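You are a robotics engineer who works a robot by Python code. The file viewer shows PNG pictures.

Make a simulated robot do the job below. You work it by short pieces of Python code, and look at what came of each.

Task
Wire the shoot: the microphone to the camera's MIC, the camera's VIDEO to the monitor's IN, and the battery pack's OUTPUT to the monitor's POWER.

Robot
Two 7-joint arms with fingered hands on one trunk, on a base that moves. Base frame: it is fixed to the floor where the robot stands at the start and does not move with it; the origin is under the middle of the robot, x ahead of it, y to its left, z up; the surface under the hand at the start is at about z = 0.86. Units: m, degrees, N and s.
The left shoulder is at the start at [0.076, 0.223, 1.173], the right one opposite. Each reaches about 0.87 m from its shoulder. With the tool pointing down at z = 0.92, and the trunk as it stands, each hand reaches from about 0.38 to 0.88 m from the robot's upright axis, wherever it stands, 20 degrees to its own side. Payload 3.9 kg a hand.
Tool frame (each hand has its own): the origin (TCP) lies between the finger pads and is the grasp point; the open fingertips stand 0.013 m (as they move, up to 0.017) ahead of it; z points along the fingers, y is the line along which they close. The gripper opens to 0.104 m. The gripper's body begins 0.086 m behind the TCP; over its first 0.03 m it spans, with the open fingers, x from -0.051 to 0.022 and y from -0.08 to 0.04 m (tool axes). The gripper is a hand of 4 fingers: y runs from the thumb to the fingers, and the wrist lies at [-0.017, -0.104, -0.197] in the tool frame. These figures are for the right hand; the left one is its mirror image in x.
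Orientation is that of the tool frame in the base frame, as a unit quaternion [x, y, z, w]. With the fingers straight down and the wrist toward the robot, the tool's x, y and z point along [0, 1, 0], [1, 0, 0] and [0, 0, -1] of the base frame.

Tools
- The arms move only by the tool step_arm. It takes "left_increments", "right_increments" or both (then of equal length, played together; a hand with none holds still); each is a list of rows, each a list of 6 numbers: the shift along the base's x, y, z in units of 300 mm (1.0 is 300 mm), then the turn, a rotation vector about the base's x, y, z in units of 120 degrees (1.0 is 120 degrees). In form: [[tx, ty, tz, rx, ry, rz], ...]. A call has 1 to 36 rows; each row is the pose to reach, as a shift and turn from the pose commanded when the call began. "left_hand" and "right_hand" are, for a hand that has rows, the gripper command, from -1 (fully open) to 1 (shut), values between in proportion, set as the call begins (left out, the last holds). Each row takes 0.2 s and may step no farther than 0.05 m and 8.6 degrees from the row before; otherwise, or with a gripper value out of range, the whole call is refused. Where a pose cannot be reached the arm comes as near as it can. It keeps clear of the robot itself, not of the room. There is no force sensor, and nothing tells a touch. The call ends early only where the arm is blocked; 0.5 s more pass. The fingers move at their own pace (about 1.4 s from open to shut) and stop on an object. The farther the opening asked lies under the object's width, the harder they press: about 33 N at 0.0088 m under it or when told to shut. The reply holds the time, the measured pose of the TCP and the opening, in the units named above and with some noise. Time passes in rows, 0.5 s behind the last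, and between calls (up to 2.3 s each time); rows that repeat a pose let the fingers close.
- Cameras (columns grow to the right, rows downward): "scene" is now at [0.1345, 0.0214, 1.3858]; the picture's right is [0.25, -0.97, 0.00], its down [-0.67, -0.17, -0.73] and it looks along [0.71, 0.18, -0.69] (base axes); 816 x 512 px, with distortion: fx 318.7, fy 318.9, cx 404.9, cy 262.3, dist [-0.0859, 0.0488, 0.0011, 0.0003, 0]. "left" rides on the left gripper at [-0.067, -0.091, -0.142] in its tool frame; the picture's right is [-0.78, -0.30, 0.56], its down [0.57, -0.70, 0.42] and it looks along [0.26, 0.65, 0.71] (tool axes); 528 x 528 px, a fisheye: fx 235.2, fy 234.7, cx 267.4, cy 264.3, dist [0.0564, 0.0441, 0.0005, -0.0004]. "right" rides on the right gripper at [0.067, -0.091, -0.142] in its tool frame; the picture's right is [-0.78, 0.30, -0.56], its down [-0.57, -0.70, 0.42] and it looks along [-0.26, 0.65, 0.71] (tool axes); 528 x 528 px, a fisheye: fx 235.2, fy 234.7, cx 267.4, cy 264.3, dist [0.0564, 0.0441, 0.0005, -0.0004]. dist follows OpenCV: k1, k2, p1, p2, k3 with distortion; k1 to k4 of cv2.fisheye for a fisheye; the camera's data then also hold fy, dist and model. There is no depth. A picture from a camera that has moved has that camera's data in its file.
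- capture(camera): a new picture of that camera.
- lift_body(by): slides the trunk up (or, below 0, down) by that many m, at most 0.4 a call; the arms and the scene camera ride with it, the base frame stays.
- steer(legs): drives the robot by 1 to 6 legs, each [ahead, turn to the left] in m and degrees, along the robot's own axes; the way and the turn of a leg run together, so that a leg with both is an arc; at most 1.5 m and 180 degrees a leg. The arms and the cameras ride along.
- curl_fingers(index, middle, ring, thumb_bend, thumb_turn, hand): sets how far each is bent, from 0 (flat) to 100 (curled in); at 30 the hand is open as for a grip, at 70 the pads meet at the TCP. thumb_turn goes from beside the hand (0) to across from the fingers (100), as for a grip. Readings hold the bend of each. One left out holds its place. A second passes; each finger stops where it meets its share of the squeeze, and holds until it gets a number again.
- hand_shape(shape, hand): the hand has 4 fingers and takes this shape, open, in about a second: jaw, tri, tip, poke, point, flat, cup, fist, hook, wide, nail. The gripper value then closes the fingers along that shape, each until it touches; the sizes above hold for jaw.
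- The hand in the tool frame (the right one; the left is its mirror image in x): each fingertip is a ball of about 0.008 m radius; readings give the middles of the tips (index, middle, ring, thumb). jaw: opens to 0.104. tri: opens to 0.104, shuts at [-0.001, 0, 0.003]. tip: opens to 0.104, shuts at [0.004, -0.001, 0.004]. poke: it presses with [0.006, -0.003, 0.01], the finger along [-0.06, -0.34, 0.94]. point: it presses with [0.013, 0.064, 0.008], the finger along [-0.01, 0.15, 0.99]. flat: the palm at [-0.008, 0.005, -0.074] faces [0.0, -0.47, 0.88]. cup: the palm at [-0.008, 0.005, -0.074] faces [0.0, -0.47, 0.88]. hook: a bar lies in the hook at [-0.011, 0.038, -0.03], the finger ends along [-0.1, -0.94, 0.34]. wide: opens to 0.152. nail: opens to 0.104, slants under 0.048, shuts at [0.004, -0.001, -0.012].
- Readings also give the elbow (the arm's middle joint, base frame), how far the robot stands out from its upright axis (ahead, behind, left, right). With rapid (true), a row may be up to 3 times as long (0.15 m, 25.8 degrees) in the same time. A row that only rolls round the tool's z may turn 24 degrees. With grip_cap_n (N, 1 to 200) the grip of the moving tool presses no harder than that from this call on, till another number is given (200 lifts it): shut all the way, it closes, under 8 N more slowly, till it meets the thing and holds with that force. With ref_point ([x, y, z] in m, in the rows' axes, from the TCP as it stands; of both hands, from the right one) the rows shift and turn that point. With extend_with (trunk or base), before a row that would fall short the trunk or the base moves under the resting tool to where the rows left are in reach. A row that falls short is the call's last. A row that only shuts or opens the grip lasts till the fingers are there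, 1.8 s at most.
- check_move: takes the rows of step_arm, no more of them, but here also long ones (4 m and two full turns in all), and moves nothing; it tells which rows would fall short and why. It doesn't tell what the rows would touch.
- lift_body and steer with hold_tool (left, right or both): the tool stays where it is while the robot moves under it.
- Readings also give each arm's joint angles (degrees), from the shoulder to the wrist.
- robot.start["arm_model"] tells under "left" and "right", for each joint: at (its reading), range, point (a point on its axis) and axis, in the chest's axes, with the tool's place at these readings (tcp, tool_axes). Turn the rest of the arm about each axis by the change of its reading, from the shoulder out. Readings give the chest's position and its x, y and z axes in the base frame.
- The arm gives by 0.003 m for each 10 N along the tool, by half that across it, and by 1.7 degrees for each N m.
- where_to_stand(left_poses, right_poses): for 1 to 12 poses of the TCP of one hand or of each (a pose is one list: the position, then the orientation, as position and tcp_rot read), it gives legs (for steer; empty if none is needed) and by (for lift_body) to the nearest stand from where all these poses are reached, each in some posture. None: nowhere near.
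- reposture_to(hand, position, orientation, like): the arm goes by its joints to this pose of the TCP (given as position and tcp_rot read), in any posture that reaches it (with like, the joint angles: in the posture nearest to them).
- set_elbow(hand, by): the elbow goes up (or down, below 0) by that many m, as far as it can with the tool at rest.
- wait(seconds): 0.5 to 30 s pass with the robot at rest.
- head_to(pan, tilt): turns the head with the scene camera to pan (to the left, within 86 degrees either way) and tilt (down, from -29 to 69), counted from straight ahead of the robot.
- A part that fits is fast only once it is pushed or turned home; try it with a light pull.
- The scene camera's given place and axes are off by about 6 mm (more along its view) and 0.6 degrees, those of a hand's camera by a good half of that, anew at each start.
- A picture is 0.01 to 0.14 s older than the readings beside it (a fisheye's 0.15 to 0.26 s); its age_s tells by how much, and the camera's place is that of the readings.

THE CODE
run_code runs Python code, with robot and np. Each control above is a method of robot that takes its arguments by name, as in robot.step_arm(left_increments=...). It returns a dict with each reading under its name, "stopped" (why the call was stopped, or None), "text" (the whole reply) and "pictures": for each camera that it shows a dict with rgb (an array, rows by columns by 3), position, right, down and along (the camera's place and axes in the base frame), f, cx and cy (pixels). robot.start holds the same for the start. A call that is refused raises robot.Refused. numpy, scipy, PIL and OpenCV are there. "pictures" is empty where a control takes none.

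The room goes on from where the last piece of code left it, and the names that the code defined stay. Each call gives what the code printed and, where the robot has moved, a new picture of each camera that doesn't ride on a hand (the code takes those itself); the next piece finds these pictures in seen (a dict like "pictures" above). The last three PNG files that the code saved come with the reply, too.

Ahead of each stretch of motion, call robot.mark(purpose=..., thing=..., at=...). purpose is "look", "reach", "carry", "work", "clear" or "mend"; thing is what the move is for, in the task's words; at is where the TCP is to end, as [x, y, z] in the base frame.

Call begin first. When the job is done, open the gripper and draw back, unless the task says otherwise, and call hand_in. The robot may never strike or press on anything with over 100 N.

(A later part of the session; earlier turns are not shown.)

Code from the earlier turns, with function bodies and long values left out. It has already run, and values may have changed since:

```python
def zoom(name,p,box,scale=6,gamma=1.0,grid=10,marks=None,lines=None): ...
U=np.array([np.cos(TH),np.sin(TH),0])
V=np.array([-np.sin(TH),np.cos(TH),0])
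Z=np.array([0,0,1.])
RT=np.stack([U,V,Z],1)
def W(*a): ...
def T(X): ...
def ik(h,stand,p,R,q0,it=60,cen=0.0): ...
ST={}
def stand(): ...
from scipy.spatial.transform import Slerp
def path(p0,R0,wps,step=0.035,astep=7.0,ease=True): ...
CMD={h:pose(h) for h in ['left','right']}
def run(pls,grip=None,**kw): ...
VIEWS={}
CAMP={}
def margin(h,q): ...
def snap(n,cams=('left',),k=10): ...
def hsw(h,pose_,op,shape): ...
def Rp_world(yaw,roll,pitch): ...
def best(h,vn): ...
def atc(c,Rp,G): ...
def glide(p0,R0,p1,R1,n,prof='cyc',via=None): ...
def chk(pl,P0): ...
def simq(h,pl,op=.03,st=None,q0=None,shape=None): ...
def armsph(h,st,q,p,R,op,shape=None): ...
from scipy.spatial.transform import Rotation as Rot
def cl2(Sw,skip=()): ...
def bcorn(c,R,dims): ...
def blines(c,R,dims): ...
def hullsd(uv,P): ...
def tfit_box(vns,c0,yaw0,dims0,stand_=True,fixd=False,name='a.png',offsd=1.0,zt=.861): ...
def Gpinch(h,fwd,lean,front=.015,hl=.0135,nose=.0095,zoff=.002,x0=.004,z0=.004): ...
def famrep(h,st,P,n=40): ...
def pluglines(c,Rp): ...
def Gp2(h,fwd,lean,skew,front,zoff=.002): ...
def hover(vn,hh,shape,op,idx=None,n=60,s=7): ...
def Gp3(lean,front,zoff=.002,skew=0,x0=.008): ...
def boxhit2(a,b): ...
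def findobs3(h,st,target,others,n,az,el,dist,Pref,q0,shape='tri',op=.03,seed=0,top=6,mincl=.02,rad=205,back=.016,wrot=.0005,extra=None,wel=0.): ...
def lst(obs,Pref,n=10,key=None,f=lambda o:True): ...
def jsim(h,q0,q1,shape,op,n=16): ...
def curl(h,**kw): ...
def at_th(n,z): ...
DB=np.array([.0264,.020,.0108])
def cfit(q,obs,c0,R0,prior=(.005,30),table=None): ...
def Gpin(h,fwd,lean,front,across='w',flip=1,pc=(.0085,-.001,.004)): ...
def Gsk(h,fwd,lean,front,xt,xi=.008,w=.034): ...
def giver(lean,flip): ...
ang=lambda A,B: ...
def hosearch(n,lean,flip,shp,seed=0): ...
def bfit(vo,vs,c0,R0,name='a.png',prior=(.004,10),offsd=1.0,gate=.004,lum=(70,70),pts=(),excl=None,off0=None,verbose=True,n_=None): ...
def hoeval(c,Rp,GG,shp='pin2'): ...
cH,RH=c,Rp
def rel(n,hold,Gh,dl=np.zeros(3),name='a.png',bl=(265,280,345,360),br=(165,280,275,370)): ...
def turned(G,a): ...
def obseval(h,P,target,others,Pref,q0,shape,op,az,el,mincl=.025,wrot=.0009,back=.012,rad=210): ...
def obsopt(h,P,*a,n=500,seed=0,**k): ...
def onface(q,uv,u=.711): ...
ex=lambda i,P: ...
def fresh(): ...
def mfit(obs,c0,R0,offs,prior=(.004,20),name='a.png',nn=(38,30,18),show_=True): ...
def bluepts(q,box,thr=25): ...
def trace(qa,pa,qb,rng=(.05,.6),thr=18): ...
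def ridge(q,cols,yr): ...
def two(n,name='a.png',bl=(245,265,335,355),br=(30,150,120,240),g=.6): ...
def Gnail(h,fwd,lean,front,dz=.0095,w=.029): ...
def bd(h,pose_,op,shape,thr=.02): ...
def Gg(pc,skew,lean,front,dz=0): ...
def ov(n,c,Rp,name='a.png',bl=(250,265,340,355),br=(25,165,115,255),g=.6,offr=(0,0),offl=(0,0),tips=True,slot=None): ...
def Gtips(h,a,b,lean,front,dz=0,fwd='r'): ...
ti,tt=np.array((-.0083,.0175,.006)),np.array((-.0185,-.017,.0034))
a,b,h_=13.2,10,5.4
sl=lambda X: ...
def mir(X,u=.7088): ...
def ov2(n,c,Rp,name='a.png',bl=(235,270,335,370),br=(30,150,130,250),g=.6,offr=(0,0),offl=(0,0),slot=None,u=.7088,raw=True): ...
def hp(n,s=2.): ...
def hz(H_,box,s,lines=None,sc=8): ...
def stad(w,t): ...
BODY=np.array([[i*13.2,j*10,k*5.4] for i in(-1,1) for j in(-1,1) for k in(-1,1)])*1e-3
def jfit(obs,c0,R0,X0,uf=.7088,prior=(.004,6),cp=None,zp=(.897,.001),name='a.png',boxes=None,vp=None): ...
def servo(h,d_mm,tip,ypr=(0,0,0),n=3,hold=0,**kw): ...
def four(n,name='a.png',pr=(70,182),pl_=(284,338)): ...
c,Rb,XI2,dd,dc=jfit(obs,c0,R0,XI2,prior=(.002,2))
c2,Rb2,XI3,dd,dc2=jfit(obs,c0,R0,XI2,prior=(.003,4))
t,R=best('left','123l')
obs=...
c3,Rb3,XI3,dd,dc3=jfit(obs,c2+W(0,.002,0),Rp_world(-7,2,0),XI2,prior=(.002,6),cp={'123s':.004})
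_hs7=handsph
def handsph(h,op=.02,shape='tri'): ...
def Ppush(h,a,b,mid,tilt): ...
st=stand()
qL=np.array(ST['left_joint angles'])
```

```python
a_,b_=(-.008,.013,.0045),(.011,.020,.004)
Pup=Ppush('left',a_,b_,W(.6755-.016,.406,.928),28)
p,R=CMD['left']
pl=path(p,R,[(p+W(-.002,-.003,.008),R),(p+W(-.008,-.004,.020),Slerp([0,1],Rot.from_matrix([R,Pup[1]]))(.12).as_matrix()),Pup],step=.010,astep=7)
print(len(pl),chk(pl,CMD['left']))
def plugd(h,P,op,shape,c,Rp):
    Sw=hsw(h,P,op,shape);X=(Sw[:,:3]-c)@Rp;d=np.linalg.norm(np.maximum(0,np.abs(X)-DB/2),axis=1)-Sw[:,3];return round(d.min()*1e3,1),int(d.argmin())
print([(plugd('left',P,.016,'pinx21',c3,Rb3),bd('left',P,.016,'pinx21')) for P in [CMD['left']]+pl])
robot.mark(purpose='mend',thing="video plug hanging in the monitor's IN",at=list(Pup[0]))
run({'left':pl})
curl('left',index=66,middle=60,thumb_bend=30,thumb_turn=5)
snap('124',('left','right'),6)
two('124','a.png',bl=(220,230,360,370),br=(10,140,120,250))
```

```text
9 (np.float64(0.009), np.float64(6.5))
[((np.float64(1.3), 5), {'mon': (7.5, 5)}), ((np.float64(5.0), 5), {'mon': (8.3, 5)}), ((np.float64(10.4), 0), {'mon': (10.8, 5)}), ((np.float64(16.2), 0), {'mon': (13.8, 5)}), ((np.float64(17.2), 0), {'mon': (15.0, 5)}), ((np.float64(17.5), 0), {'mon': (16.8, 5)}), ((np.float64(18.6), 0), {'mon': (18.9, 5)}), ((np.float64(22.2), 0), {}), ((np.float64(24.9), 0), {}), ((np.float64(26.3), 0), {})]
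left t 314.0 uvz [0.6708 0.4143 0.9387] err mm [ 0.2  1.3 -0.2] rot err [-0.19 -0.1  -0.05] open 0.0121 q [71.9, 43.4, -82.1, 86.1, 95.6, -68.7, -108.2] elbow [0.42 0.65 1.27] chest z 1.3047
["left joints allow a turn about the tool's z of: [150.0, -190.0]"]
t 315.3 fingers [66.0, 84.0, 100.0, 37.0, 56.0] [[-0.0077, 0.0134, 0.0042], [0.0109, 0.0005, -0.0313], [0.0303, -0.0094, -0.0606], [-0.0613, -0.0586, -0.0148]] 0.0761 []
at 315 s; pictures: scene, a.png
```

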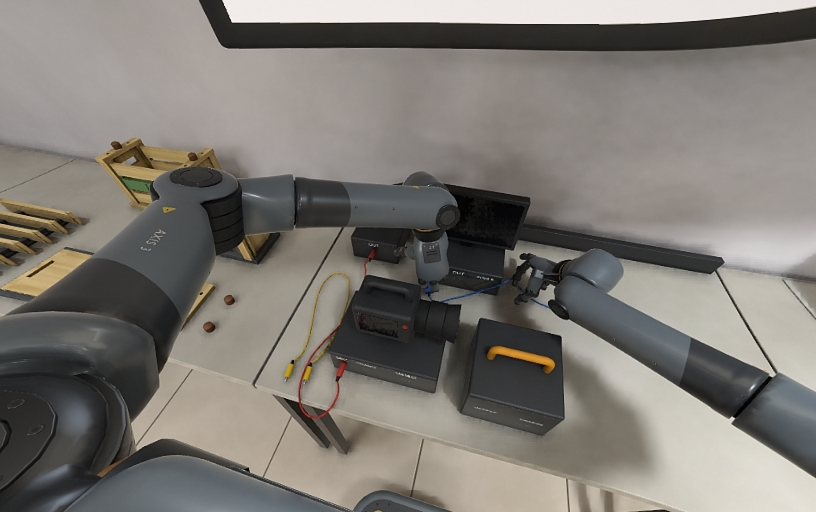

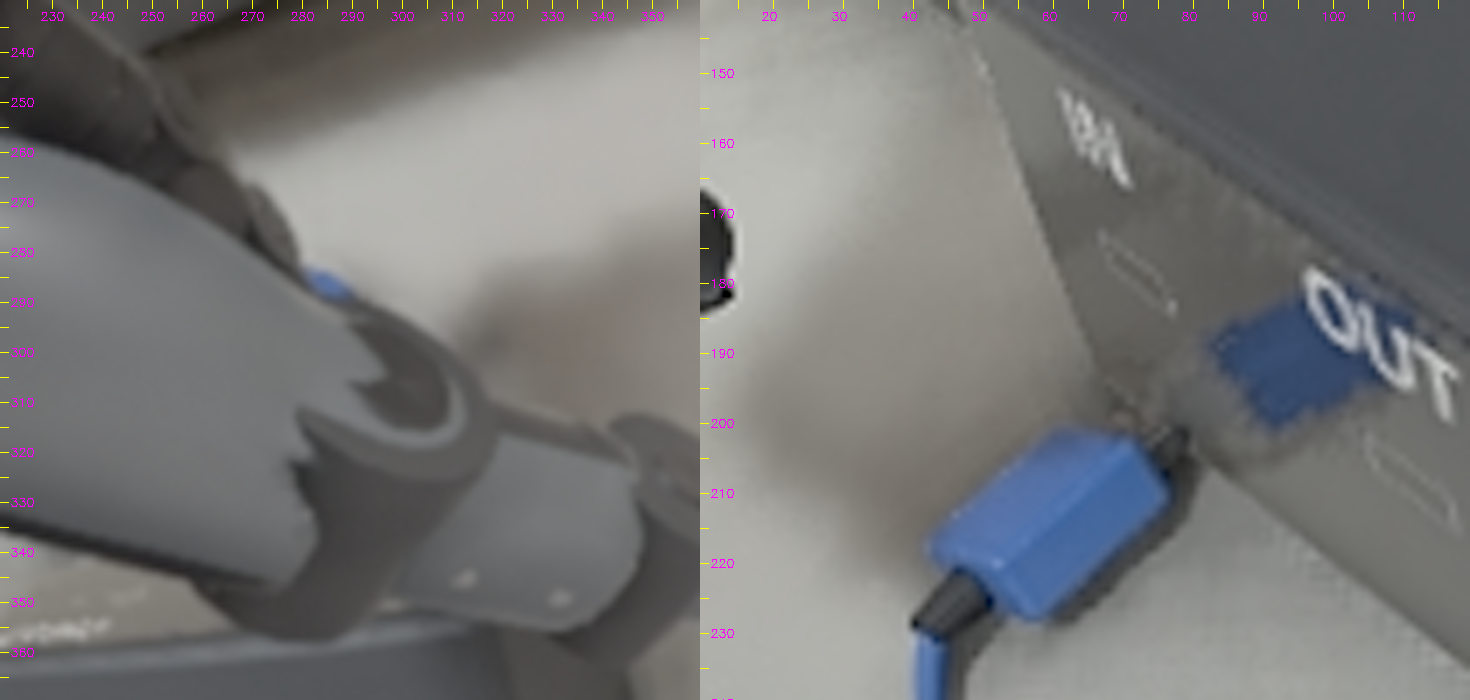

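```python
robot.mark(purpose='mend',thing='video plug that fell on the table',at=list(CMD['left'][0]))
curl('left',index=58,middle=100,thumb_bend=61,thumb_turn=86)
snap('125',('left','right','scene'),6)
two('125','a.png',bl=(240,250,350,360),br=(20,170,100,250))
zoom('b.png',VIEWS['125s'],(400,250,480,310),14,.6,grid=5);
print(T(cH),(RT.T@RH).round(2))
for n in('97','98','99','100'):
    if n+'l' in VIEWS:
        S_=VIEWS[n+'l']['ST'];print(n,S_['time_s'],T(S_['left_position']).round(3),S_['left_joint angles'],T(S_['right_position']).round(3),S_['right_joint angles'],S_['right_bend'],S_['right_fingertips'][0],S_['right_fingertips'][3],S_['chest position'])
```

```text
t 316.6 fingers [57.0, 98.0, 100.0, 61.0, 85.0] [[-0.0086, 0.0242, 0.0034], [0.0112, -0.0078, -0.053], [0.0303, -0.0094, -0.0606], [-0.0219, -0.0241, 0.0027]] 0.0353 []
[0.69421391 0.11419631 1.02471281] [[ 0.29  0.37 -0.88]
 [-0.89  0.43 -0.11]
 [ 0.34  0.82  0.46]]
97 267.2 [0.689 0.108 1.026] [82.9, 10.2, -101.0, 79.9, 23.6, -50.7, -44.9] [0.703 0.101 1.029] [63.3, 53.2, -60.6, 80.4, 81.2, -77.6, 32.7] [68.0, 0.0, 100.0, 68.0, 96.0] [0.0086, 0.0092, 0.004] [0.0075, -0.0158, 0.004] [0.1477, 0.2942, 1.3057]
98 268.1 [0.687 0.106 1.026] [82.9, 10.2, -101.0, 80.0, 23.6, -50.7, -44.9] [0.704 0.101 1.03 ] [63.3, 53.2, -60.5, 80.4, 81.2, -77.6, 32.7] [68.0, 0.0, 100.0, 68.0, 96.0] [0.0086, 0.0092, 0.004] [0.0075, -0.0158, 0.004] [0.1477, 0.2942, 1.3057]
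99 268.1 [0.687 0.106 1.026] [82.9, 10.2, -101.0, 80.0, 23.6, -50.7, -44.9] [0.704 0.101 1.03 ] [63.3, 53.2, -60.5, 80.4, 81.2, -77.6, 32.7] [68.0, 0.0, 100.0, 68.0, 96.0] [0.0086, 0.0092, 0.004] [0.0075, -0.0158, 0.004] [0.1477, 0.2942, 1.3057]
100 269.1 [0.689 0.108 1.027] [82.9, 10.2, -101.0, 80.0, 23.6, -50.8, -44.9] [0.704 0.101 1.029] [63.3, 53.2, -60.6, 80.4, 81.2, -77.6, 32.7] [68.0, 0.0, 100.0, 68.0, 96.0] [0.0086, 0.0092, 0.004] [0.0078, -0.0155, 0.0037] [0.1477, 0.2942, 1.3057]
at 317 s; pictures: scene, a.png, b.png
```

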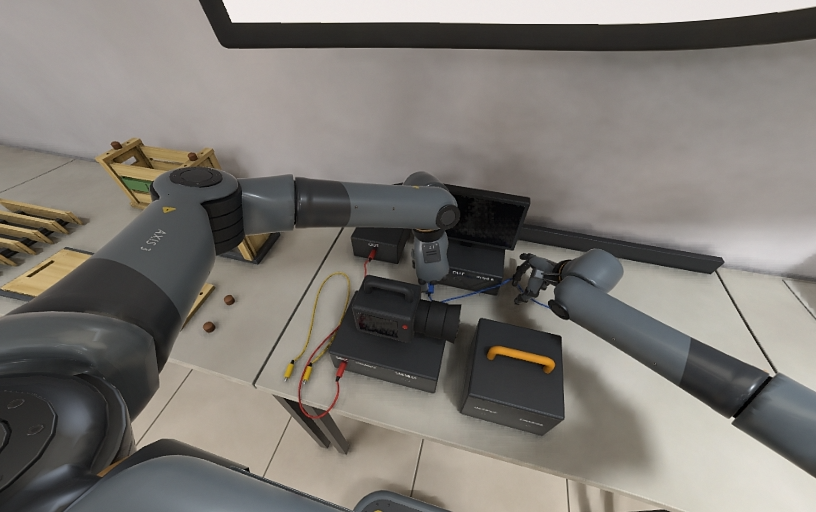

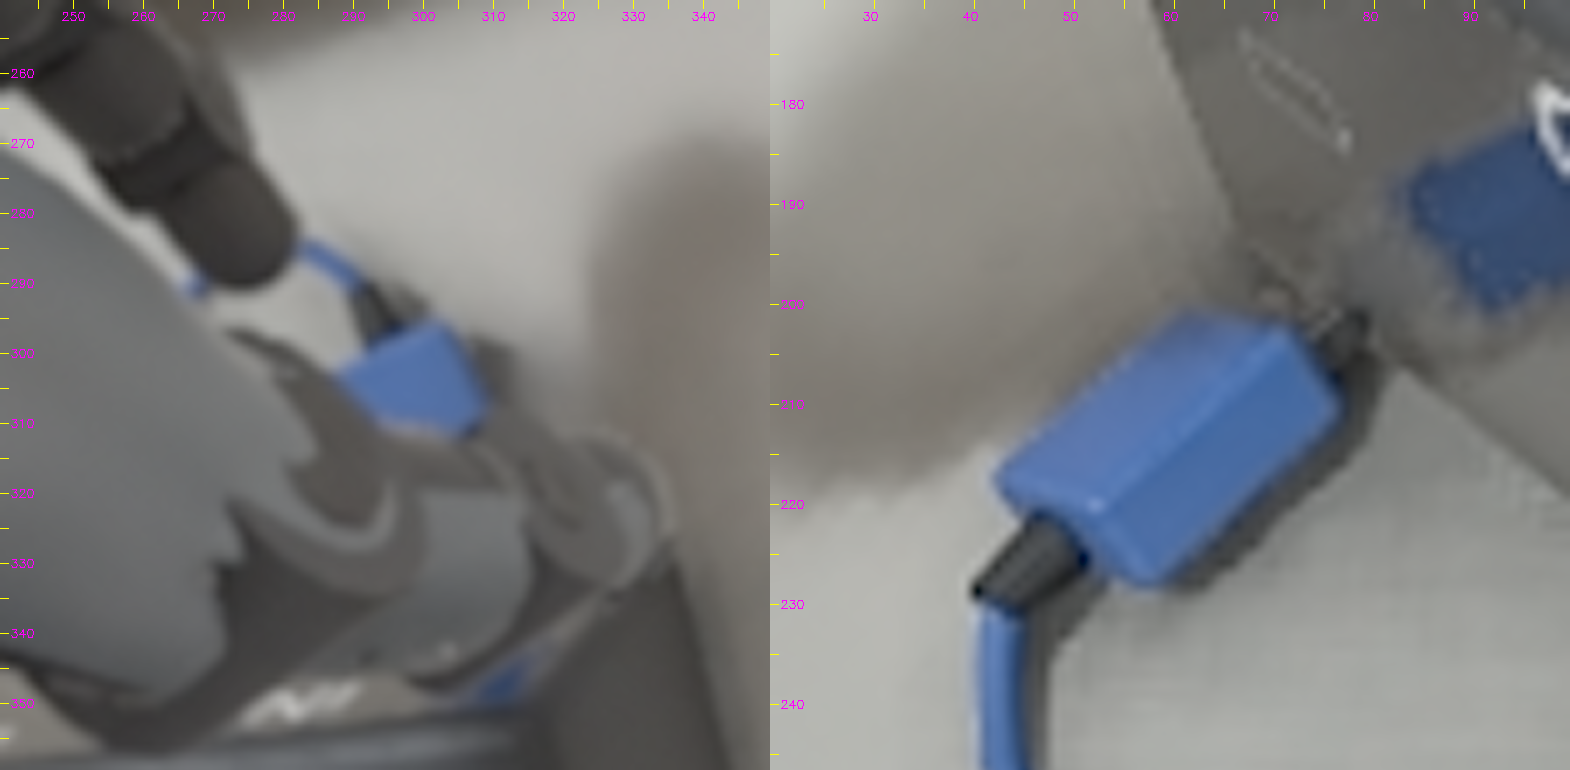

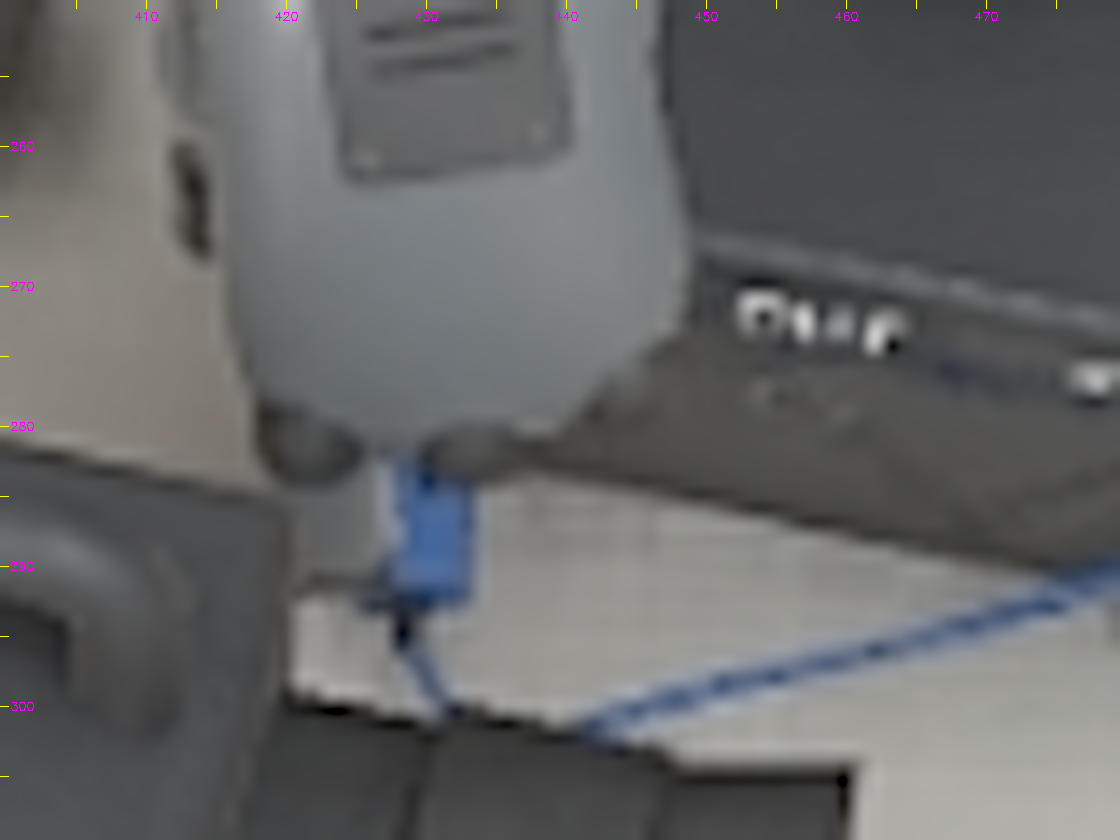

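```python
obs={'125l':[('p',(-23.2,0,0),(290,290.3)),('l',((-a,-b,h_),(a,-b,h_)),(289.5,305)),('l',((-a,-b,h_),(a,-b,h_)),(292.5,309.3)),('l',((-a,b,-h_),(a,b,-h_)),(304.5,298)),('l',((-a,b,-h_),(a,b,-h_)),(309,306.3)),('l',((-a,-b,h_),(-a,b,h_)),(290,301.2)),('l',((-a,-b,h_),(-a,b,h_)),(300,295.8))],
'125r':[('p',(-23.2,0,0),(42,229.5)),('l',((a,-b,-h_),(-a,-b,-h_)),(61,226.3)),('l',((a,-b,-h_),(-a,-b,-h_)),(74,214)),('l',((a,b,h_),(-a,b,h_)),(45,214.7)),('l',((a,b,h_),(-a,b,h_)),(58,203.3)),('l',((a,-b,h_),(-a,-b,h_)),(54,219)),('l',((a,-b,h_),(-a,-b,h_)),(69,204.5)),('l',((a,-b,h_),(a,-b,-h_)),(74,205.7)),('l',((-a,b,h_),(-a,b,-h_)),(43.5,220.3))],
'125s':[('p',(-23.2,0,0),(428.3,296)),('l',((a,-b,h_),(-a,-b,h_)),(433.6,286)),('l',((a,-b,h_),(-a,-b,h_)),(433.1,291.5))]}
a,b,h_=13.2,10,5.4
obs={k:[(kk,X,uv) for kk,X,uv in v] for k,v in obs.items()}
c,Rb=mfit(obs,W(.683,.407,.868),Rp_world(0,15,0),{'125l':((0,0),.5),'125r':((-1.5,.6),1.),'125s':((0,0),1.5)})
```

```text
c [0.6839 0.4068 0.8665] yaw,roll,pitch [11.7 20.2 -1.5] off [-0.1 -0.2 -0.9 -0.9  0.1  0.3] res [ 0.8 -0.2 -2.6 -3.5  1.1  0.8  0.1 -0.2  0.5  0.5 -0.2 -0.1  0.2  0.3
 -0.9  0.2 -0.2 -0.   1.5 -0.  -0.7 -0.1]
at 317 s; pictures: a.png
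```

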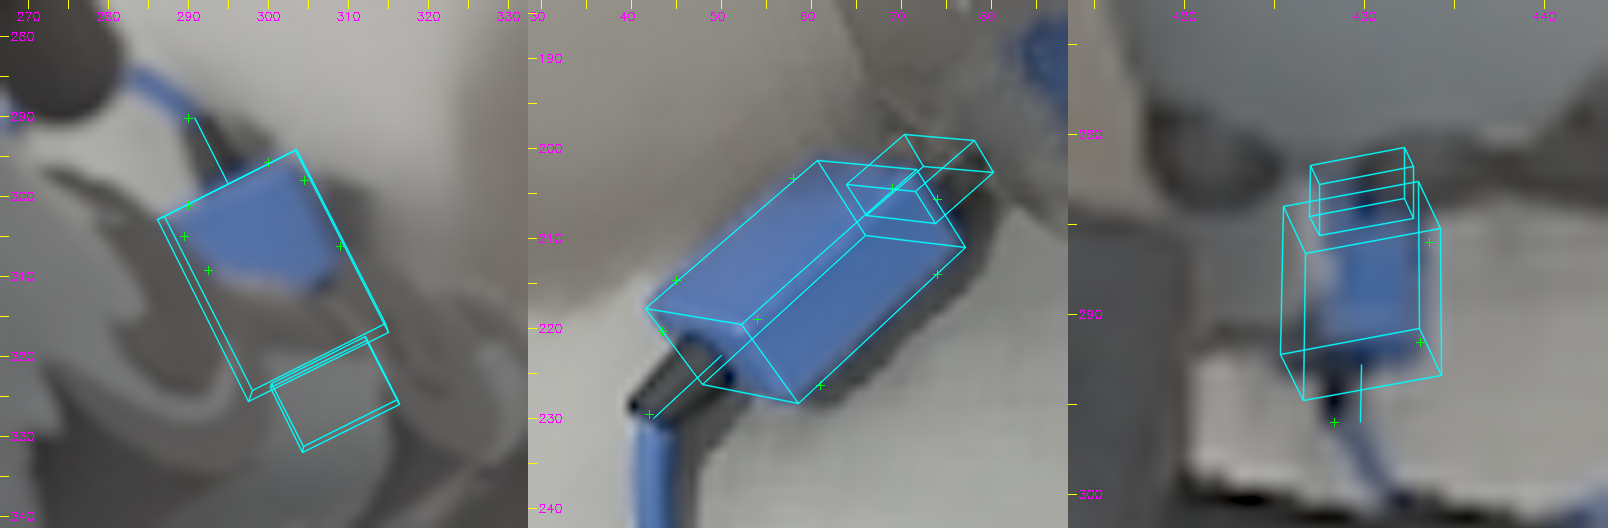

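```python
obs['125l']=[o for i,o in enumerate(obs['125l']) if i not in(1,2)]+[('l',((-13,0,0),(-23,0,0)),(293.3,297.3))]
obs['125s']=[obs['125s'][0],('l',((a,-b,-h_),(-a,-b,-h_)),(433.6,286)),('l',((a,-b,-h_),(-a,-b,-h_)),(433.1,291.5))]
c,Rb=mfit(obs,W(.683,.407,.868),Rp_world(0,15,0),{'125l':((0,0),.5),'125r':((-1.5,.6),1.),'125s':((0,0),1.5)})
```

```text
c [0.684  0.4064 0.8681] yaw,roll,pitch [11.5 18.6 -1.1] off [-0.1 -0.2 -0.7  0.  -1.   0.6] res [ 0.   0.2  0.2 -0.2  0.2 -0.3 -0.1  0.4  0.5 -0.1  0.  -0.2 -0.1 -0.7
  0.5 -0.1 -0.1  0.5 -0.1 -0.5  0.2]
at 317 s; pictures: a.png
```

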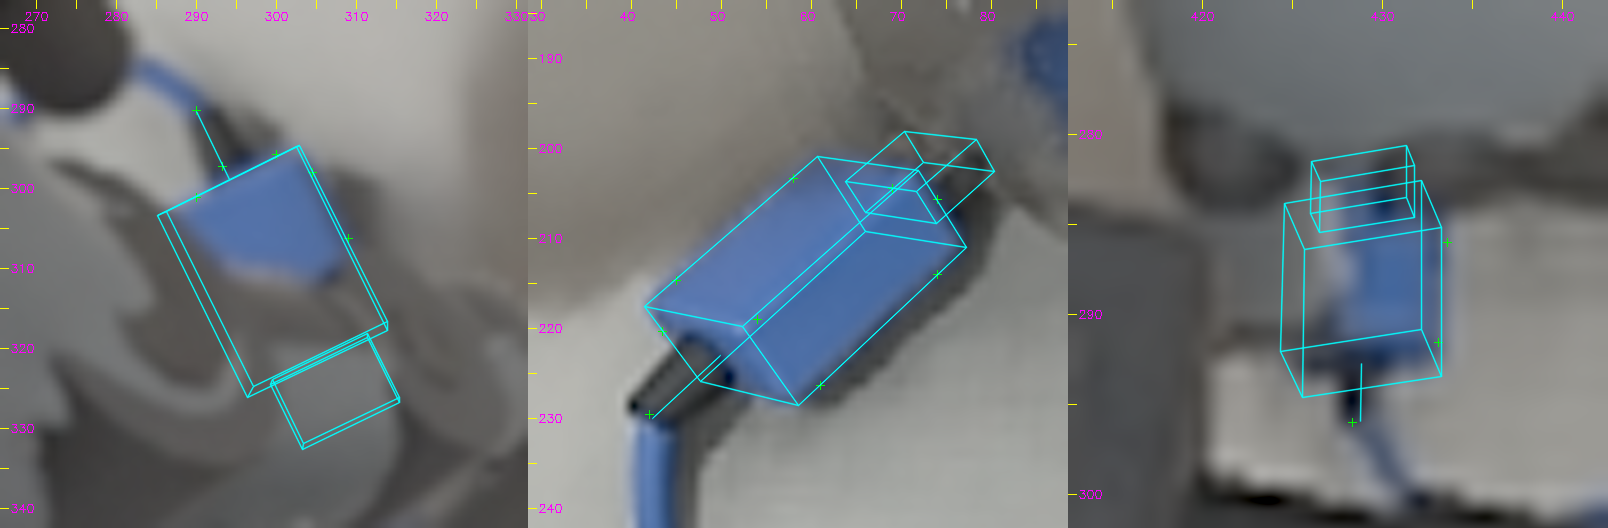

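```python
cP=W(.684,.4064,.8664)
for yw in(7.6,9,11.5):
  for lean in(24.5,26):
    GP=Gtips('left',ti,tt,lean,.021,.0047);P0=atc(cP,Rp_world(yw,1.7,0),GP);print(yw,lean,T(P0[0]).round(4),bd('left',P0,.034,'pinx19'))
def Gtr(h,lean,skew,fm=.014):
    """ring-forward tri across the width; fm: middle tip behind the front"""
    sg=1 if h=='right' else -1;L_=np.radians(lean);s=np.radians(skew);x=np.array([-sg*np.cos(s),-np.sin(s),0]);z=np.array([0,0,1.])
    d=x*np.cos(L_)+z*np.sin(L_);up=x*np.sin(L_)-z*np.cos(L_);Rp=np.stack([d,np.cross(up,d),up],1);y=Rp[:,1]*np.sign(Rp[1,1])
    th_=np.array([0,-.0175,.003]);m=np.array([-sg*.011,.0175,.004])
    # thumb on the middle plane of its side
    c=th_+y*.0175;c=c+d*((m-c)@d+fm-DB[0]/2)
    return dict(c=c,Rp=Rp,tip=.0227,hl=.0132,nose=.0095)
for sk in(0,8,15):
  for lean in(12,17,22):
    G=Gtr('left',lean,sk);tp=(np.array([(-.008,.014,.004),(.011,.0175,.004),(0,-.0175,.003)])-G['c'])@G['Rp']*1e3
    print(sk,lean,'pre',bd('left',atc(W(.7088-.0227-.006,.4045,.8975),Rp_world(0,0,0),G),.018,'tri'),'home',bd('left',atc(W(.7088-.0132,.4045,.8975),Rp_world(0,0,0),G),.018,'tri'),tp.round(1).tolist())
```

```text
7.6 24.5 [0.6863 0.4039 0.881 ] {'cambody': (7.7, 27), 'mon': (2.7, 16)}
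7.6 26 [0.686  0.4039 0.8813] {'cambody': (4.6, 27), 'mon': (4.4, 16)}
9 24.5 [0.6863 0.404  0.881 ] {'cambody': (4.4, 27), 'mon': (2.6, 16)}
9 26 [0.6861 0.4039 0.8813] {'cambody': (1.2, 27), 'mon': (4.2, 16)}
11.5 24.5 [0.6864 0.4041 0.881 ] {'cambody': (-1.1, 27), 'mon': (1.9, 15)}
11.5 26 [0.6862 0.404  0.8813] {'cambody': (-4.2, 27), 'mon': (3.4, 15)}
0 12 pre {'cambody': (-1.7, 27), 'mon': (11.8, 15)} home {'cambody': (13.8, 27), 'mon': (3.5, 15)} [[-19.4, -14.0, -2.6], [-0.8, -17.5, 1.3], [-11.8, 17.5, -0.0]]
0 17 pre {'cambody': (-12.9, 27), 'mon': (16.2, 15)} home {'cambody': (2.6, 27), 'mon': (6.0, 10)} [[-19.0, -14.0, -3.3], [-0.8, -17.5, 2.3], [-11.6, 17.5, -0.0]]
0 22 pre {'cambody': (-22.0, 27)} home {'cambody': (-7.6, 27), 'mon': (6.0, 10)} [[-18.4, -14.0, -3.9], [-0.8, -17.5, 3.2], [-11.4, 17.5, -0.0]]
8 12 pre {'cambody': (14.8, 27), 'mon': (12.0, 15)} home {'mon': (2.5, 15)} [[-18.7, -12.6, -3.5], [-0.8, -18.7, 0.3], [-6.9, 17.5, -0.0]]
8 17 pre {'cambody': (3.3, 27), 'mon': (16.2, 15)} home {'cambody': (18.7, 27), 'mon': (5.2, 15)} [[-18.3, -12.6, -4.6], [-0.8, -18.7, 0.8], [-6.9, 17.5, -0.0]]
8 22 pre {'cambody': (-7.2, 27)} home {'cambody': (8.1, 27), 'mon': (5.9, 10)} [[-17.8, -12.6, -5.5], [-0.8, -18.7, 1.3], [-6.8, 17.5, 0.0]]
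15 12 pre {'mon': (12.0, 16)} home {'mon': (1.7, 15)} [[-17.9, -10.9, -4.3], [-0.8, -19.2, -0.7], [-2.5, 17.5, -0.0]]
15 17 pre {'cambody': (19.3, 27), 'mon': (16.2, 16)} home {'mon': (4.4, 15)} [[-17.5, -10.9, -5.6], [-0.8, -19.2, -0.5], [-2.6, 17.5, -0.0]]
15 22 pre {'cambody': (8.6, 27)} home {'mon': (5.9, 10)} [[-17.0, -10.9, -6.9], [-0.8, -19.2, -0.3], [-2.6, 17.5, 0.0]]
at 317 s; pictures: none, as the robot has not moved
```

```python
GP=Gtips('left',ti,tt,24.5,.0208,.0045);P0=atc(cP,Rp_world(8.3,1.7,0),GP);RP=Rp_world(11.5,0,0)
p,R=CMD['left']
pl=path(p,R,[(P0[0]+W(-.002,0,.018),P0[1]),P0],step=.016,astep=7.5)
print(len(pl),chk(pl,CMD['left']),[(plugd('left',P,.033,'pinx20',c,Rb)[0],bd('left',P,.033,'pinx20',.012)) for P in pl])
robot.mark(purpose='mend',thing='video plug that fell on the table',at=list(P0[0]))
run({'left':pl},grip_cap_n=14)
print(ST['left_bend'],ST['left_fingertips'])
snap('126',('left','right'),4)
ov('126',c,Rb,offr=(-.7,0))
t,R=best('left','126l');print('tips in plug axes',((np.array(ST['left_fingertips'])[[0,3]]@R.T+t-cP)@RP*1e3).round(1))
```

```text
12 (np.float64(0.01), np.float64(6.8)) [(np.float64(46.4), {}), (np.float64(44.0), {}), (np.float64(41.0), {}), (np.float64(37.5), {}), (np.float64(33.5), {}), (np.float64(29.2), {}), (np.float64(24.6), {}), (np.float64(20.1), {}), (np.float64(15.9), {'cambody': (11.1, 27)}), (np.float64(10.5), {'cambody': (5.0, 27), 'mon': (7.9, 15)}), (np.float64(7.2), {'cambody': (5.8, 27), 'mon': (3.9, 15)}), (np.float64(6.1), {'cambody': (6.2, 27), 'mon': (2.4, 16)})]
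left t 319.5 uvz [0.6876 0.4046 0.8803] err mm [ 1.1  0.6 -0.5] rot err [ 0.14 -0.03 -0.03] open 0.0331 q [55.8, 49.7, -77.0, 88.6, 93.6, -29.8, -69.6] elbow [0.38 0.71 1.22] chest z 1.3049
["left joints allow a turn about the tool's z of: [210.0, -10.0]"]
[57.0, 100.0, 100.0, 61.0, 87.0] [[-0.0088, 0.0251, 0.0043], [0.0106, -0.0069, -0.0557], [0.0303, -0.0094, -0.0606], [-0.0187, -0.0234, 0.0026]]
tips in plug axes [[-11.5 -24.3   5.6]
 [ -4.1  24.7   4.3]]
at 319 s; pictures: scene, a.png
```

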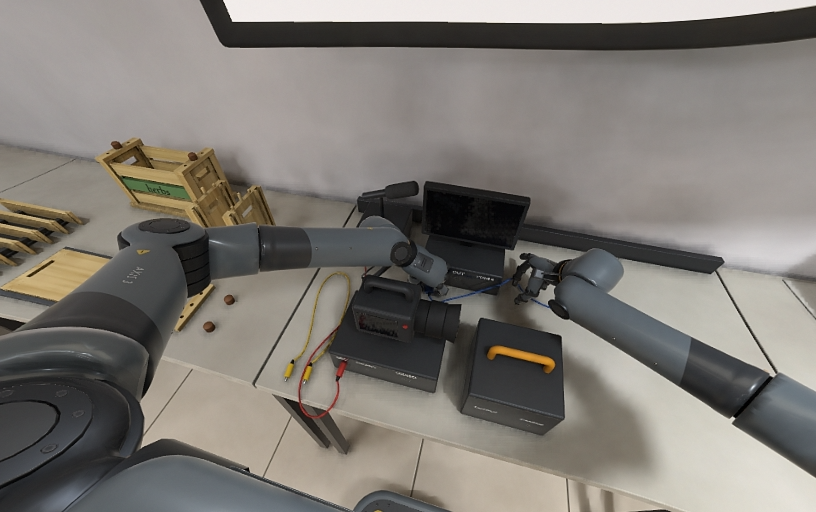

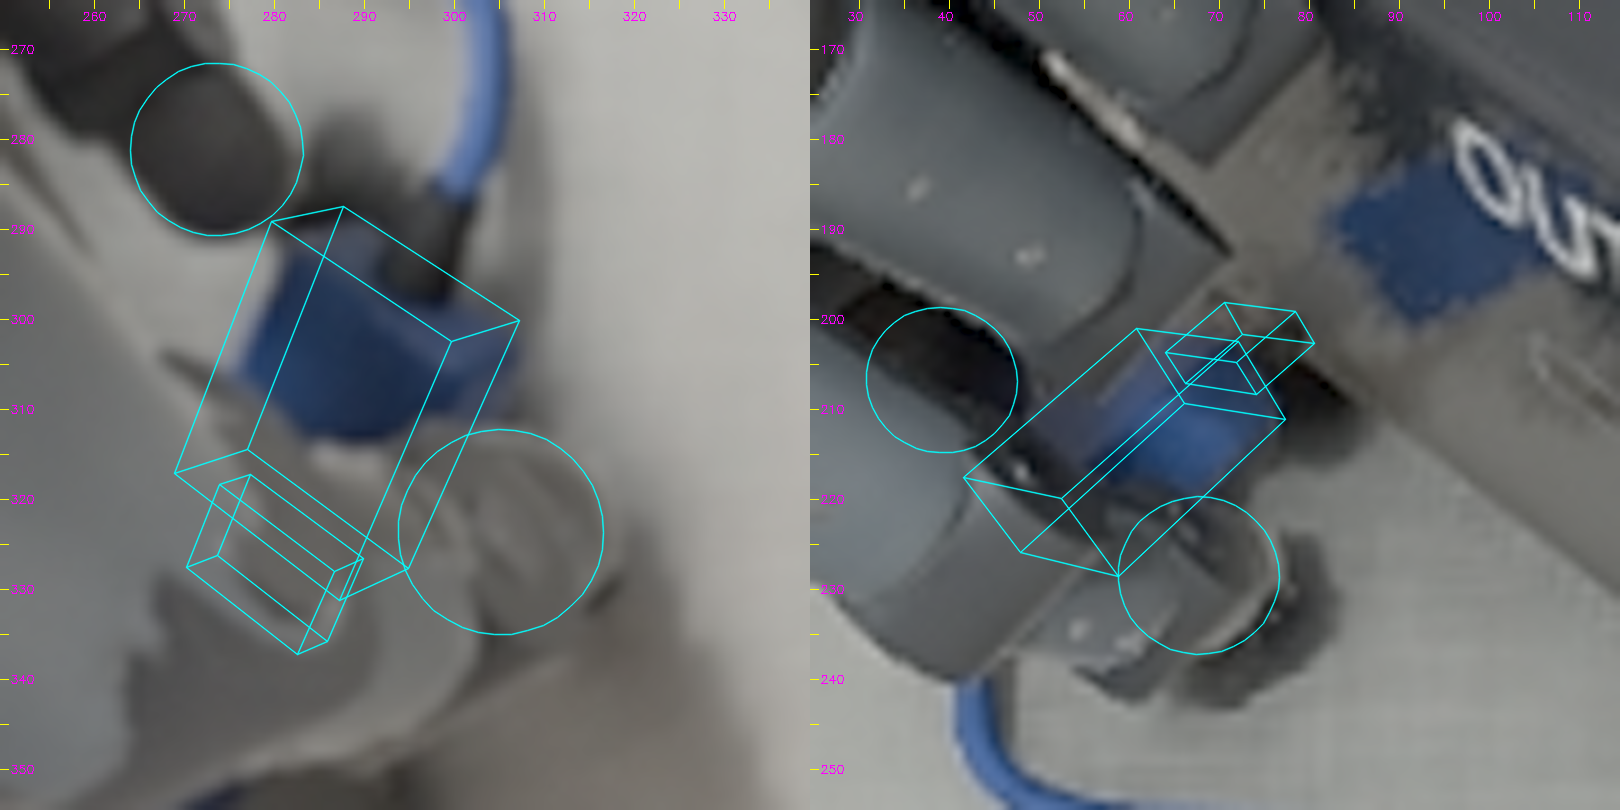

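```python
curl('left',index=70,thumb_bend=66,thumb_turn=86)
p,R=CMD['left']
robot.mark(purpose='mend',thing='video plug, to the right hand for a firmer grip',at=list(p+W(-.004,0,.030)))
run({'left':[(p+W(-.004*z/.030,0,z),R) for z in(.002,.006,.012,.019,.026,.030)]})
print(ST['left_bend'],ST['left_fingertips'])
snap('127',('left','right'),5)
ov('127',None,None,br=(20,150,110,240))
```

```text
t 320.8 fingers [61.0, 100.0, 100.0, 65.0, 88.0] [[-0.0082, 0.0172, 0.0045], [0.0106, -0.0069, -0.0557], [0.0303, -0.0094, -0.0606], [-0.0196, -0.016, 0.0027]] 0.0198 []
left t 322.3 uvz [0.6836 0.4058 0.9112] err mm [1.2 1.9 0.4] rot err [ 0.06 -0.14 -0.16] open 0.0197 q [58.6, 53.8, -77.7, 94.2, 93.1, -30.4, -65.4] elbow [0.38 0.72 1.24] chest z 1.3014
["left joints allow a turn about the tool's z of: [210.0, -10.0]"]
[60.0, 100.0, 100.0, 67.0, 88.0] [[-0.0079, 0.0169, 0.0063], [0.0106, -0.0069, -0.0557], [0.0303, -0.0094, -0.0606], [-0.018, -0.0165, 0.0026]]
at 322 s; pictures: scene, a.png
```

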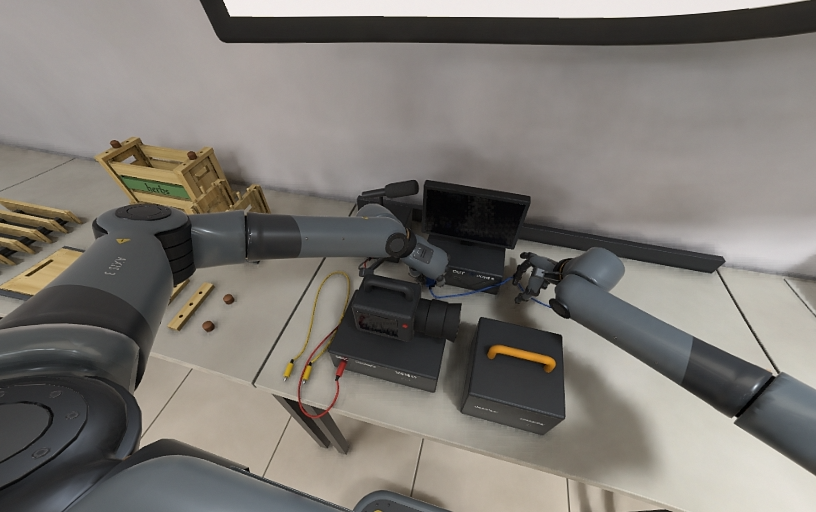

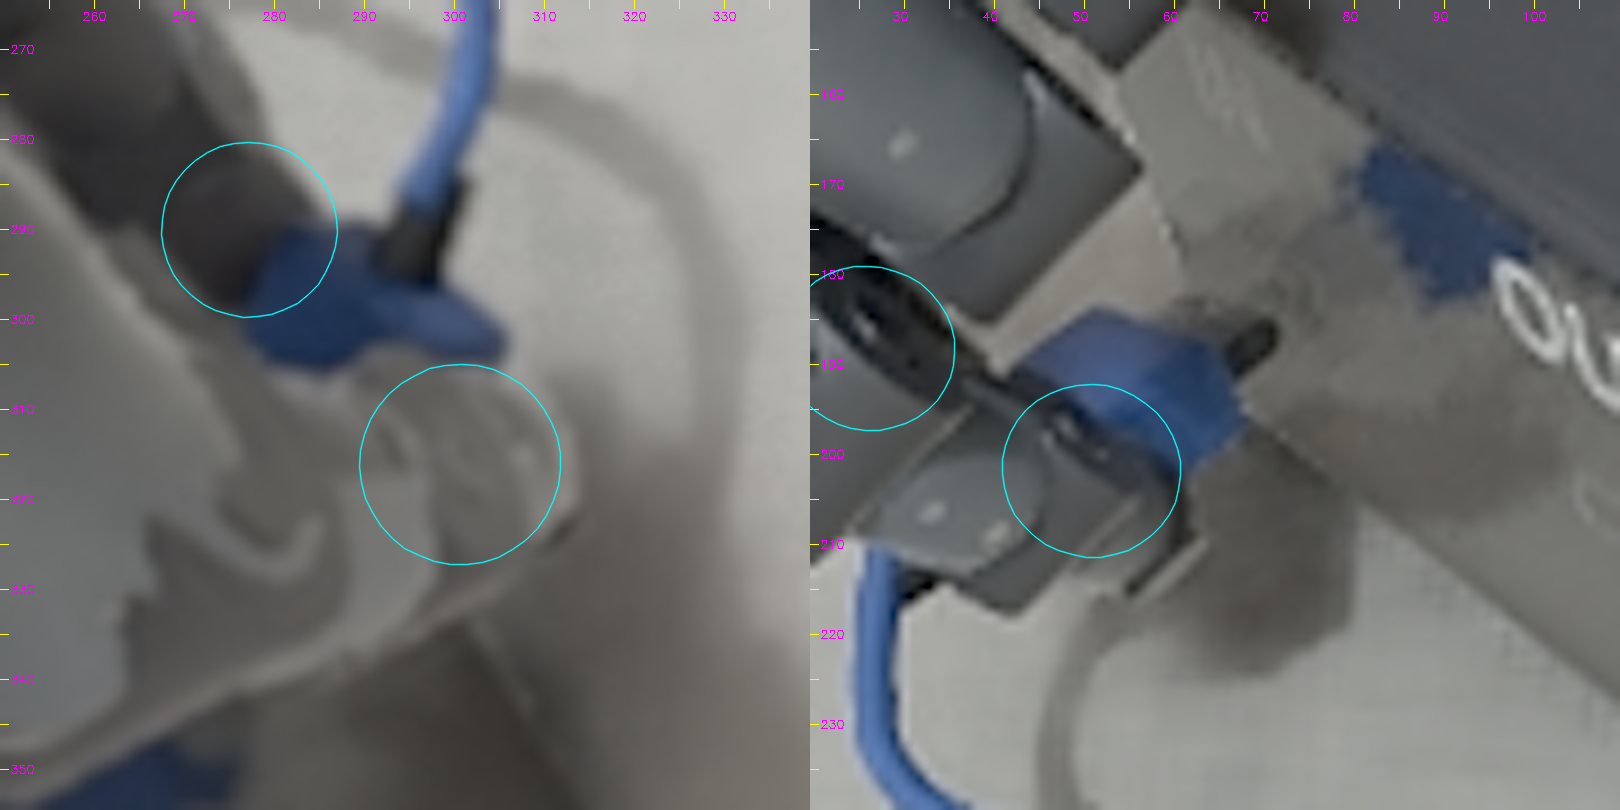

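```python
t,R=best('left','127l')
obs={'127l':[('p',(-23.2,0,0),(298.3,285.8),.8),('l',((-13,0,0),(-23,0,0)),[(294.8,295)],.4),('h',BODY,[(279.5,292.5),(277,299),(305.6,303),(302,298.5),(289,289.5),(283,289.7)],.4)],
'127r':[('h',BODY,[(45,188.3),(50,184.5),(55,185),(62,187.7),(65.5,192),(67.3,196),(63,200.7)],.4),('p',(22.4,-6.7,0),(71,185.7),.7),('l',((a,-b,h_),(-a,-b,h_)),[(57.5,191.5),(54,194.8)],.7),('mh',BODY,[(90,183)],1.),('s',(0,0,0),(72.1,179.5),.4)]}
c,Rb,_,dd,dc=jfit(obs,W(.68,.407,.898),Rp_world(12,18,0),XI2,prior=(.004,10))
GL=dict(c=R.T@(c-dc['127l']-t),Rp=R.T@Rb,tip=.0227,hl=.0132,nose=.0095);print(GL['c'])
print('tips in plug axes',((np.array(VIEWS['127l']['ST']['left_fingertips'])[[0,3]]-GL['c'])@GL['Rp']*1e3).round(1))
```

```text
c [0.681  0.4047 0.8932] yaw,roll,pitch [ 9.6 11.8 -0.4] +- [1.4 1.3 1.7] slot [0.7088 0.4054 0.8974] 
tip-slot mm [-5.7  3.1 -4.4] +- [0.5 1.5 1.2] cams [-3.1  0.8 -1.4  1.1 -0.4  0.7] 
res [ 0.2 -0.5  1.5  0.6  0.  -1.6  0.7 -0.8  0.1 -0.2 -0.2  0.4 -1.4  0.3
 -0.3 -0.9 -0.4  0.5  0.2 -0.4  0.2 -0.2  0.3]
[-0.0061444   0.00106777  0.01505519]
tips in plug axes [[-10.1 -14.7   3.7]
 [ -9.9  19.7  10.9]]
at 322 s; pictures: a.png
```

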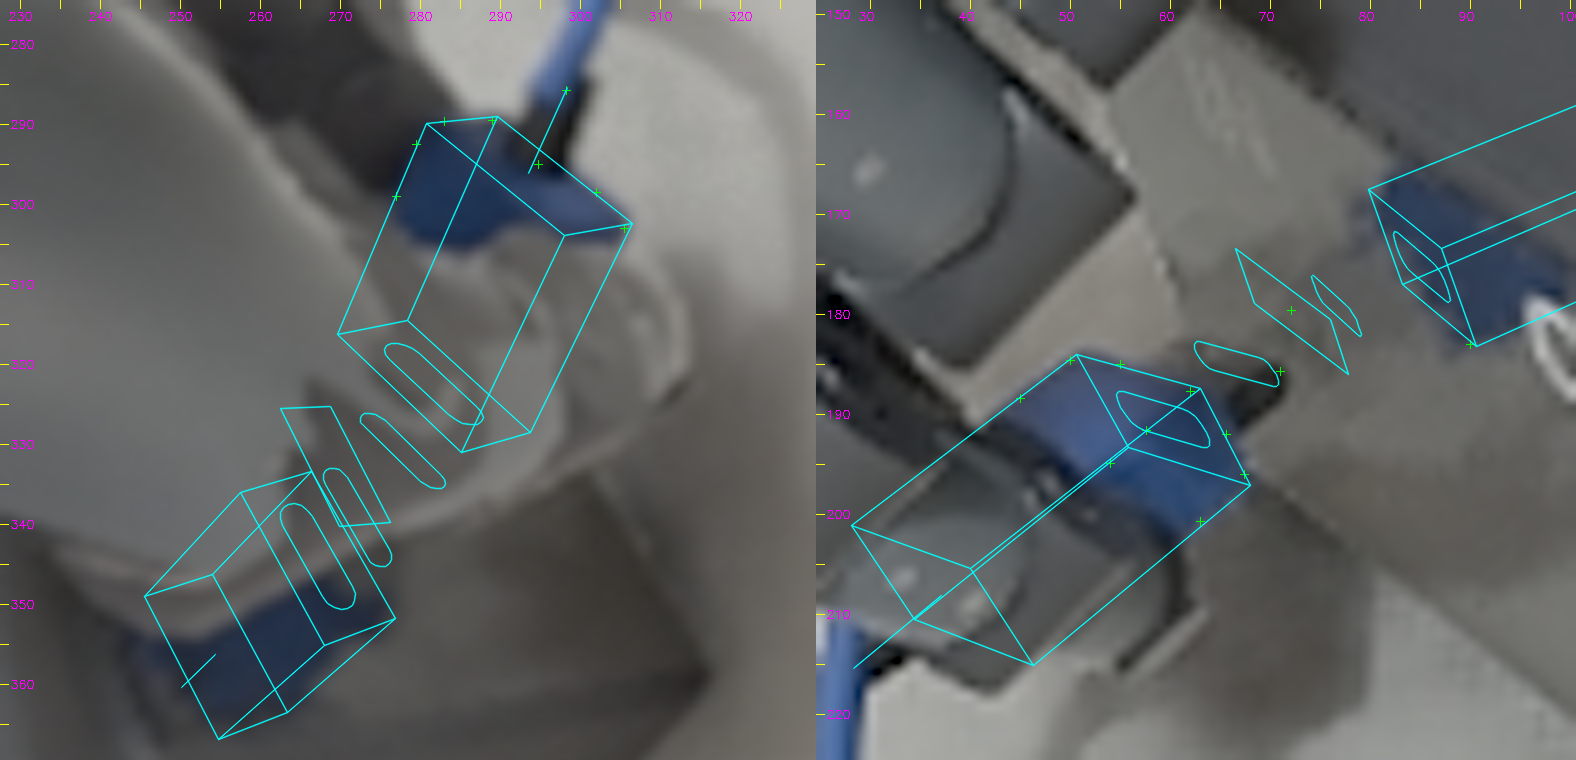

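```python
def boxd(X,r=.0015): return np.linalg.norm(np.maximum(0,np.abs(X)-(DB/2-r)),axis=-1)-r
def slide_to_tips(G,h,tips,gap=.0072):
    d=G['c']-CAMP[h];d/=np.linalg.norm(d);ss=np.linspace(-.008,.008,81);e=[((boxd((tips-(G['c']+s*d))@G['Rp'])-gap)**2).sum() for s in ss];s=ss[np.argmin(e)];G=dict(G);G['c']=G['c']+s*d
    print('slid',round(s*1e3,1),'tips',((tips-G['c'])@G['Rp']*1e3).round(1).tolist(),(boxd((tips-G['c'])@G['Rp'])*1e3).round(1));return G
GL=slide_to_tips(GL,'left',np.array(VIEWS['127l']['ST']['left_fingertips'])[[0,3]]);print(GL['c'])
GG=Gpin('right','r',-25,.006,'t',1,pc=(.0085,-.001,.004))
def Gtr(h,lean,skew,fm=.014,roll=0,zt=0):
    sg=1 if h=='right' else -1;L_=np.radians(lean);s=np.radians(skew);x=np.array([-sg*np.cos(s),-np.sin(s),0]);z=np.array([0,0,1.])
    d=x*np.cos(L_)+z*np.sin(L_);up=x*np.sin(L_)-z*np.cos(L_);Rp=np.stack([d,np.cross(up,d),up],1)@Rot.from_euler('x',roll,degrees=True).as_matrix();y=Rp[:,1]*np.sign(Rp[1,1])
    th_=np.array([0,-.0175,.003]);m=np.array([-sg*.011,.0175,.004])
    c=th_+y*.0175-Rp[:,2]*zt;c=c+d*((m-c)@d+fm-DB[0]/2)
    return dict(c=c,Rp=Rp,tip=.0227,hl=.0132,nose=.0095)
GT3=Gtr('left',15,9,.013,roll=3,zt=-.0005);print(((np.array([(-.008,.014,.004),(.011,.0175,.004),(0,-.0175,.003)])-GT3['c'])@GT3['Rp']*1e3).round(1).tolist())
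print('IN pre',bd('left',atc(W(.7088-.0227-.006,.4045,.8975),Rp_world(0,0,0),GT3),.018,'tri'),'home',bd('left',atc(W(.7088-.0132,.4045,.8975),Rp_world(0,0,0),GT3),.018,'tri'))
def arm(h,P,q0,op,shape,P0=None):
    q=np.array(q0)
    for Pk in glide(*(P0 or CMD[h]),*P,8): q,e,pts=ik(h,st,*Pk,q)
    return q,e,margin(h,q),armsph(h,st,q,*P,op,shape)
def who(A,B):
    D=np.linalg.norm(A[:,None,:3]-B[None,:,:3],axis=2)-A[:,None,3]-B[None,:,3];i,j=np.unravel_index(D.argmin(),D.shape);return round(D.min()*1e3,1),int(i),int(j)
st=stand()
for lean_g in(-25,-40,-55):
    GG=Gpin('right','r',lean_g,.006,'t',1,pc=(.0085,-.001,.004))
    qg,e,m,Ag=arm('right',atc(cH,RH,GG),ST['right_joint angles'],.012,'pin2');Ag2=armsph('right',st,qg,*atc(cH,RH,GG),.036,'pin2')
    q1,e1,m1,A1=arm('left',atc(cH,RH,GL),ST['left_joint angles'],.018,'pinx18')
    q2,e2,m2,A2=arm('left',atc(cH,RH,GT3),q1,.036,'tri',atc(cH,RH,GL))
    print(lean_g,'right',qg.round(),'%.4f %.0f'%(e,m),'left',q1.round(),'%.4f %.0f'%(e1,m1),q2.round(),'%.4f %.0f'%(e2,m2),'gaps',who(A1,Ag),who(A1,Ag2),who(A2,Ag),who(A2,Ag2),who(A1[20:],Ag[20:]),who(A2[20:],Ag[20:]),'env',min((round(v[0],3),k) for k,v in cl2(np.vstack([A1,A2,Ag])).items()))
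```

```text
slid -5.6 tips [[-7.5, -17.5, -0.4], [-7.3, 16.9, 6.8]] [7.5 7.4]
[-0.00792262 -0.0016195   0.01047518]
[[-17.4, -12.5, -3.2], [0.2, -18.7, 1.8], [-5.3, 17.5, -0.5]]
IN pre {'cambody': (12.6, 27), 'mon': (14.8, 15)} home {'mon': (4.9, 10)}
-25 right [ 65.  55. -63.  84.  78. -78.  35.] 0.0000 37 left [  90.    9. -102.   81.   43.  -54.  -72.] 0.0000 32 [ 88.  12. -95.  80.  56. -52. -72.] 0.0000 35 gaps (np.float64(6.0), 5, 5) (np.float64(7.8), 6, 6) (np.float64(9.0), 6, 6) (np.float64(9.8), 16, 5) (np.float64(43.2), 10, 12) (np.float64(21.0), 10, 11) env (np.float64(0.051), 'bat')
-40 right [ 60.  58. -58.  82.  88. -73.  35.] 0.0000 42 left [  90.    9. -102.   81.   43.  -54.  -72.] 0.0000 32 [ 88.  12. -95.  80.  56. -52. -72.] 0.0000 35 gaps (np.float64(6.5), 5, 5) (np.float64(10.5), 6, 5) (np.float64(13.4), 5, 5) (np.float64(9.7), 16, 5) (np.float64(68.6), 10, 12) (np.float64(51.2), 10, 9) env (np.float64(0.051), 'bat')
-55 right [ 55.  59. -52.  80.  98. -68.  34.] 0.0000 47 left [  90.    9. -102.   81.   43.  -54.  -72.] 0.0000 32 [ 88.  12. -95.  80.  56. -52. -72.] 0.0000 35 gaps (np.float64(7.0), 5, 5) (np.float64(11.0), 6, 5) (np.float64(13.8), 5, 5) (np.float64(9.0), 16, 6) (np.float64(92.7), 10, 12) (np.float64(81.3), 10, 9) env (np.float64(0.051), 'bat')
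at 322 s; pictures: none, as the robot has not moved
```

```python
GG=Gpin('right','r',-40,.0065,'t',1,pc=(.0085,-.002,.004))
PL=atc(cH,RH,GL);PG=atc(cH,RH,GG);PGpre=(PG[0]-PG[1][:,2]*.030,PG[1])
def mixR(R0,R1,s): return Slerp([0,1],Rot.from_matrix([R0,R1]))(s).as_matrix()
def resample(pl,P0,n):
    P=[P0]+list(pl);t=np.linspace(0,len(pl),n+1)[1:];Ps=np.array([x[0] for x in P]);sl_=Slerp(np.arange(len(P)),Rot.from_matrix([x[1] for x in P]))
    return [(np.array([np.interp(a,np.arange(len(P)),Ps[:,k]) for k in range(3)]),sl_(a).as_matrix()) for a in t]
p,R=CMD['left']
plL=path(p,R,[(W(.679,.395,.950),mixR(R,PL[1],.04)),(W(.672,.30,1.005),mixR(R,PL[1],.35)),PL],step=.030,astep=6.5)
p,R=CMD['right']
plR=path(p,R,[(W(.72,.14,.97),mixR(R,PG[1],.2)),(PGpre[0]+W(.02,-.045,.01),mixR(R,PG[1],.75)),PGpre],step=.03,astep=7)
print(len(plL),len(plR));n=max(len(plL),len(plR));plL=resample(plL,CMD['left'],n);plR=resample(plR,CMD['right'],n);print(chk(plL,CMD['left']),chk(plR,CMD['right']))
SL,_=simq('left',plL,.018,shape='pinx18');SR,_=simq('right',plR,.038,shape='pin2')
print([who(a_,b_)[0] for a_,b_ in zip(SL,SR)])
print([bd('left',P,.018,'pinx18',.02) for P in plL[:8]])
```

```text
18 12
(np.float64(0.028), np.float64(6.2)) (np.float64(0.018), np.float64(3.1))
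left 18 rows err 0.0000 margin 32 q [  91.    9. -103.   81.   43.  -54.  -71.] elbow [0.44 0.47 1.3 ] {'cambody': (0.001, 0, 27)}
right 18 rows err 0.0001 margin 40 q [ 63.  56. -57.  78.  90. -75.  33.] elbow [ 0.38 -0.09  1.27] {}
[np.float64(158.1), np.float64(150.0), np.float64(140.4), np.float64(128.0), np.float64(116.5), np.float64(110.2), np.float64(112.8), np.float64(112.6), np.float64(106.5), np.float64(102.6), np.float64(101.2), np.float64(102.2), np.float64(101.9), np.float64(86.5), np.float64(61.6), np.float64(48.3), np.float64(30.1), np.float64(19.3)]
[{'cambody': (0.9, 27)}, {'cambody': (1.1, 27)}, {'cambody': (11.7, 27)}, {}, {}, {}, {}, {}]
at 322 s; pictures: none, as the robot has not moved
```

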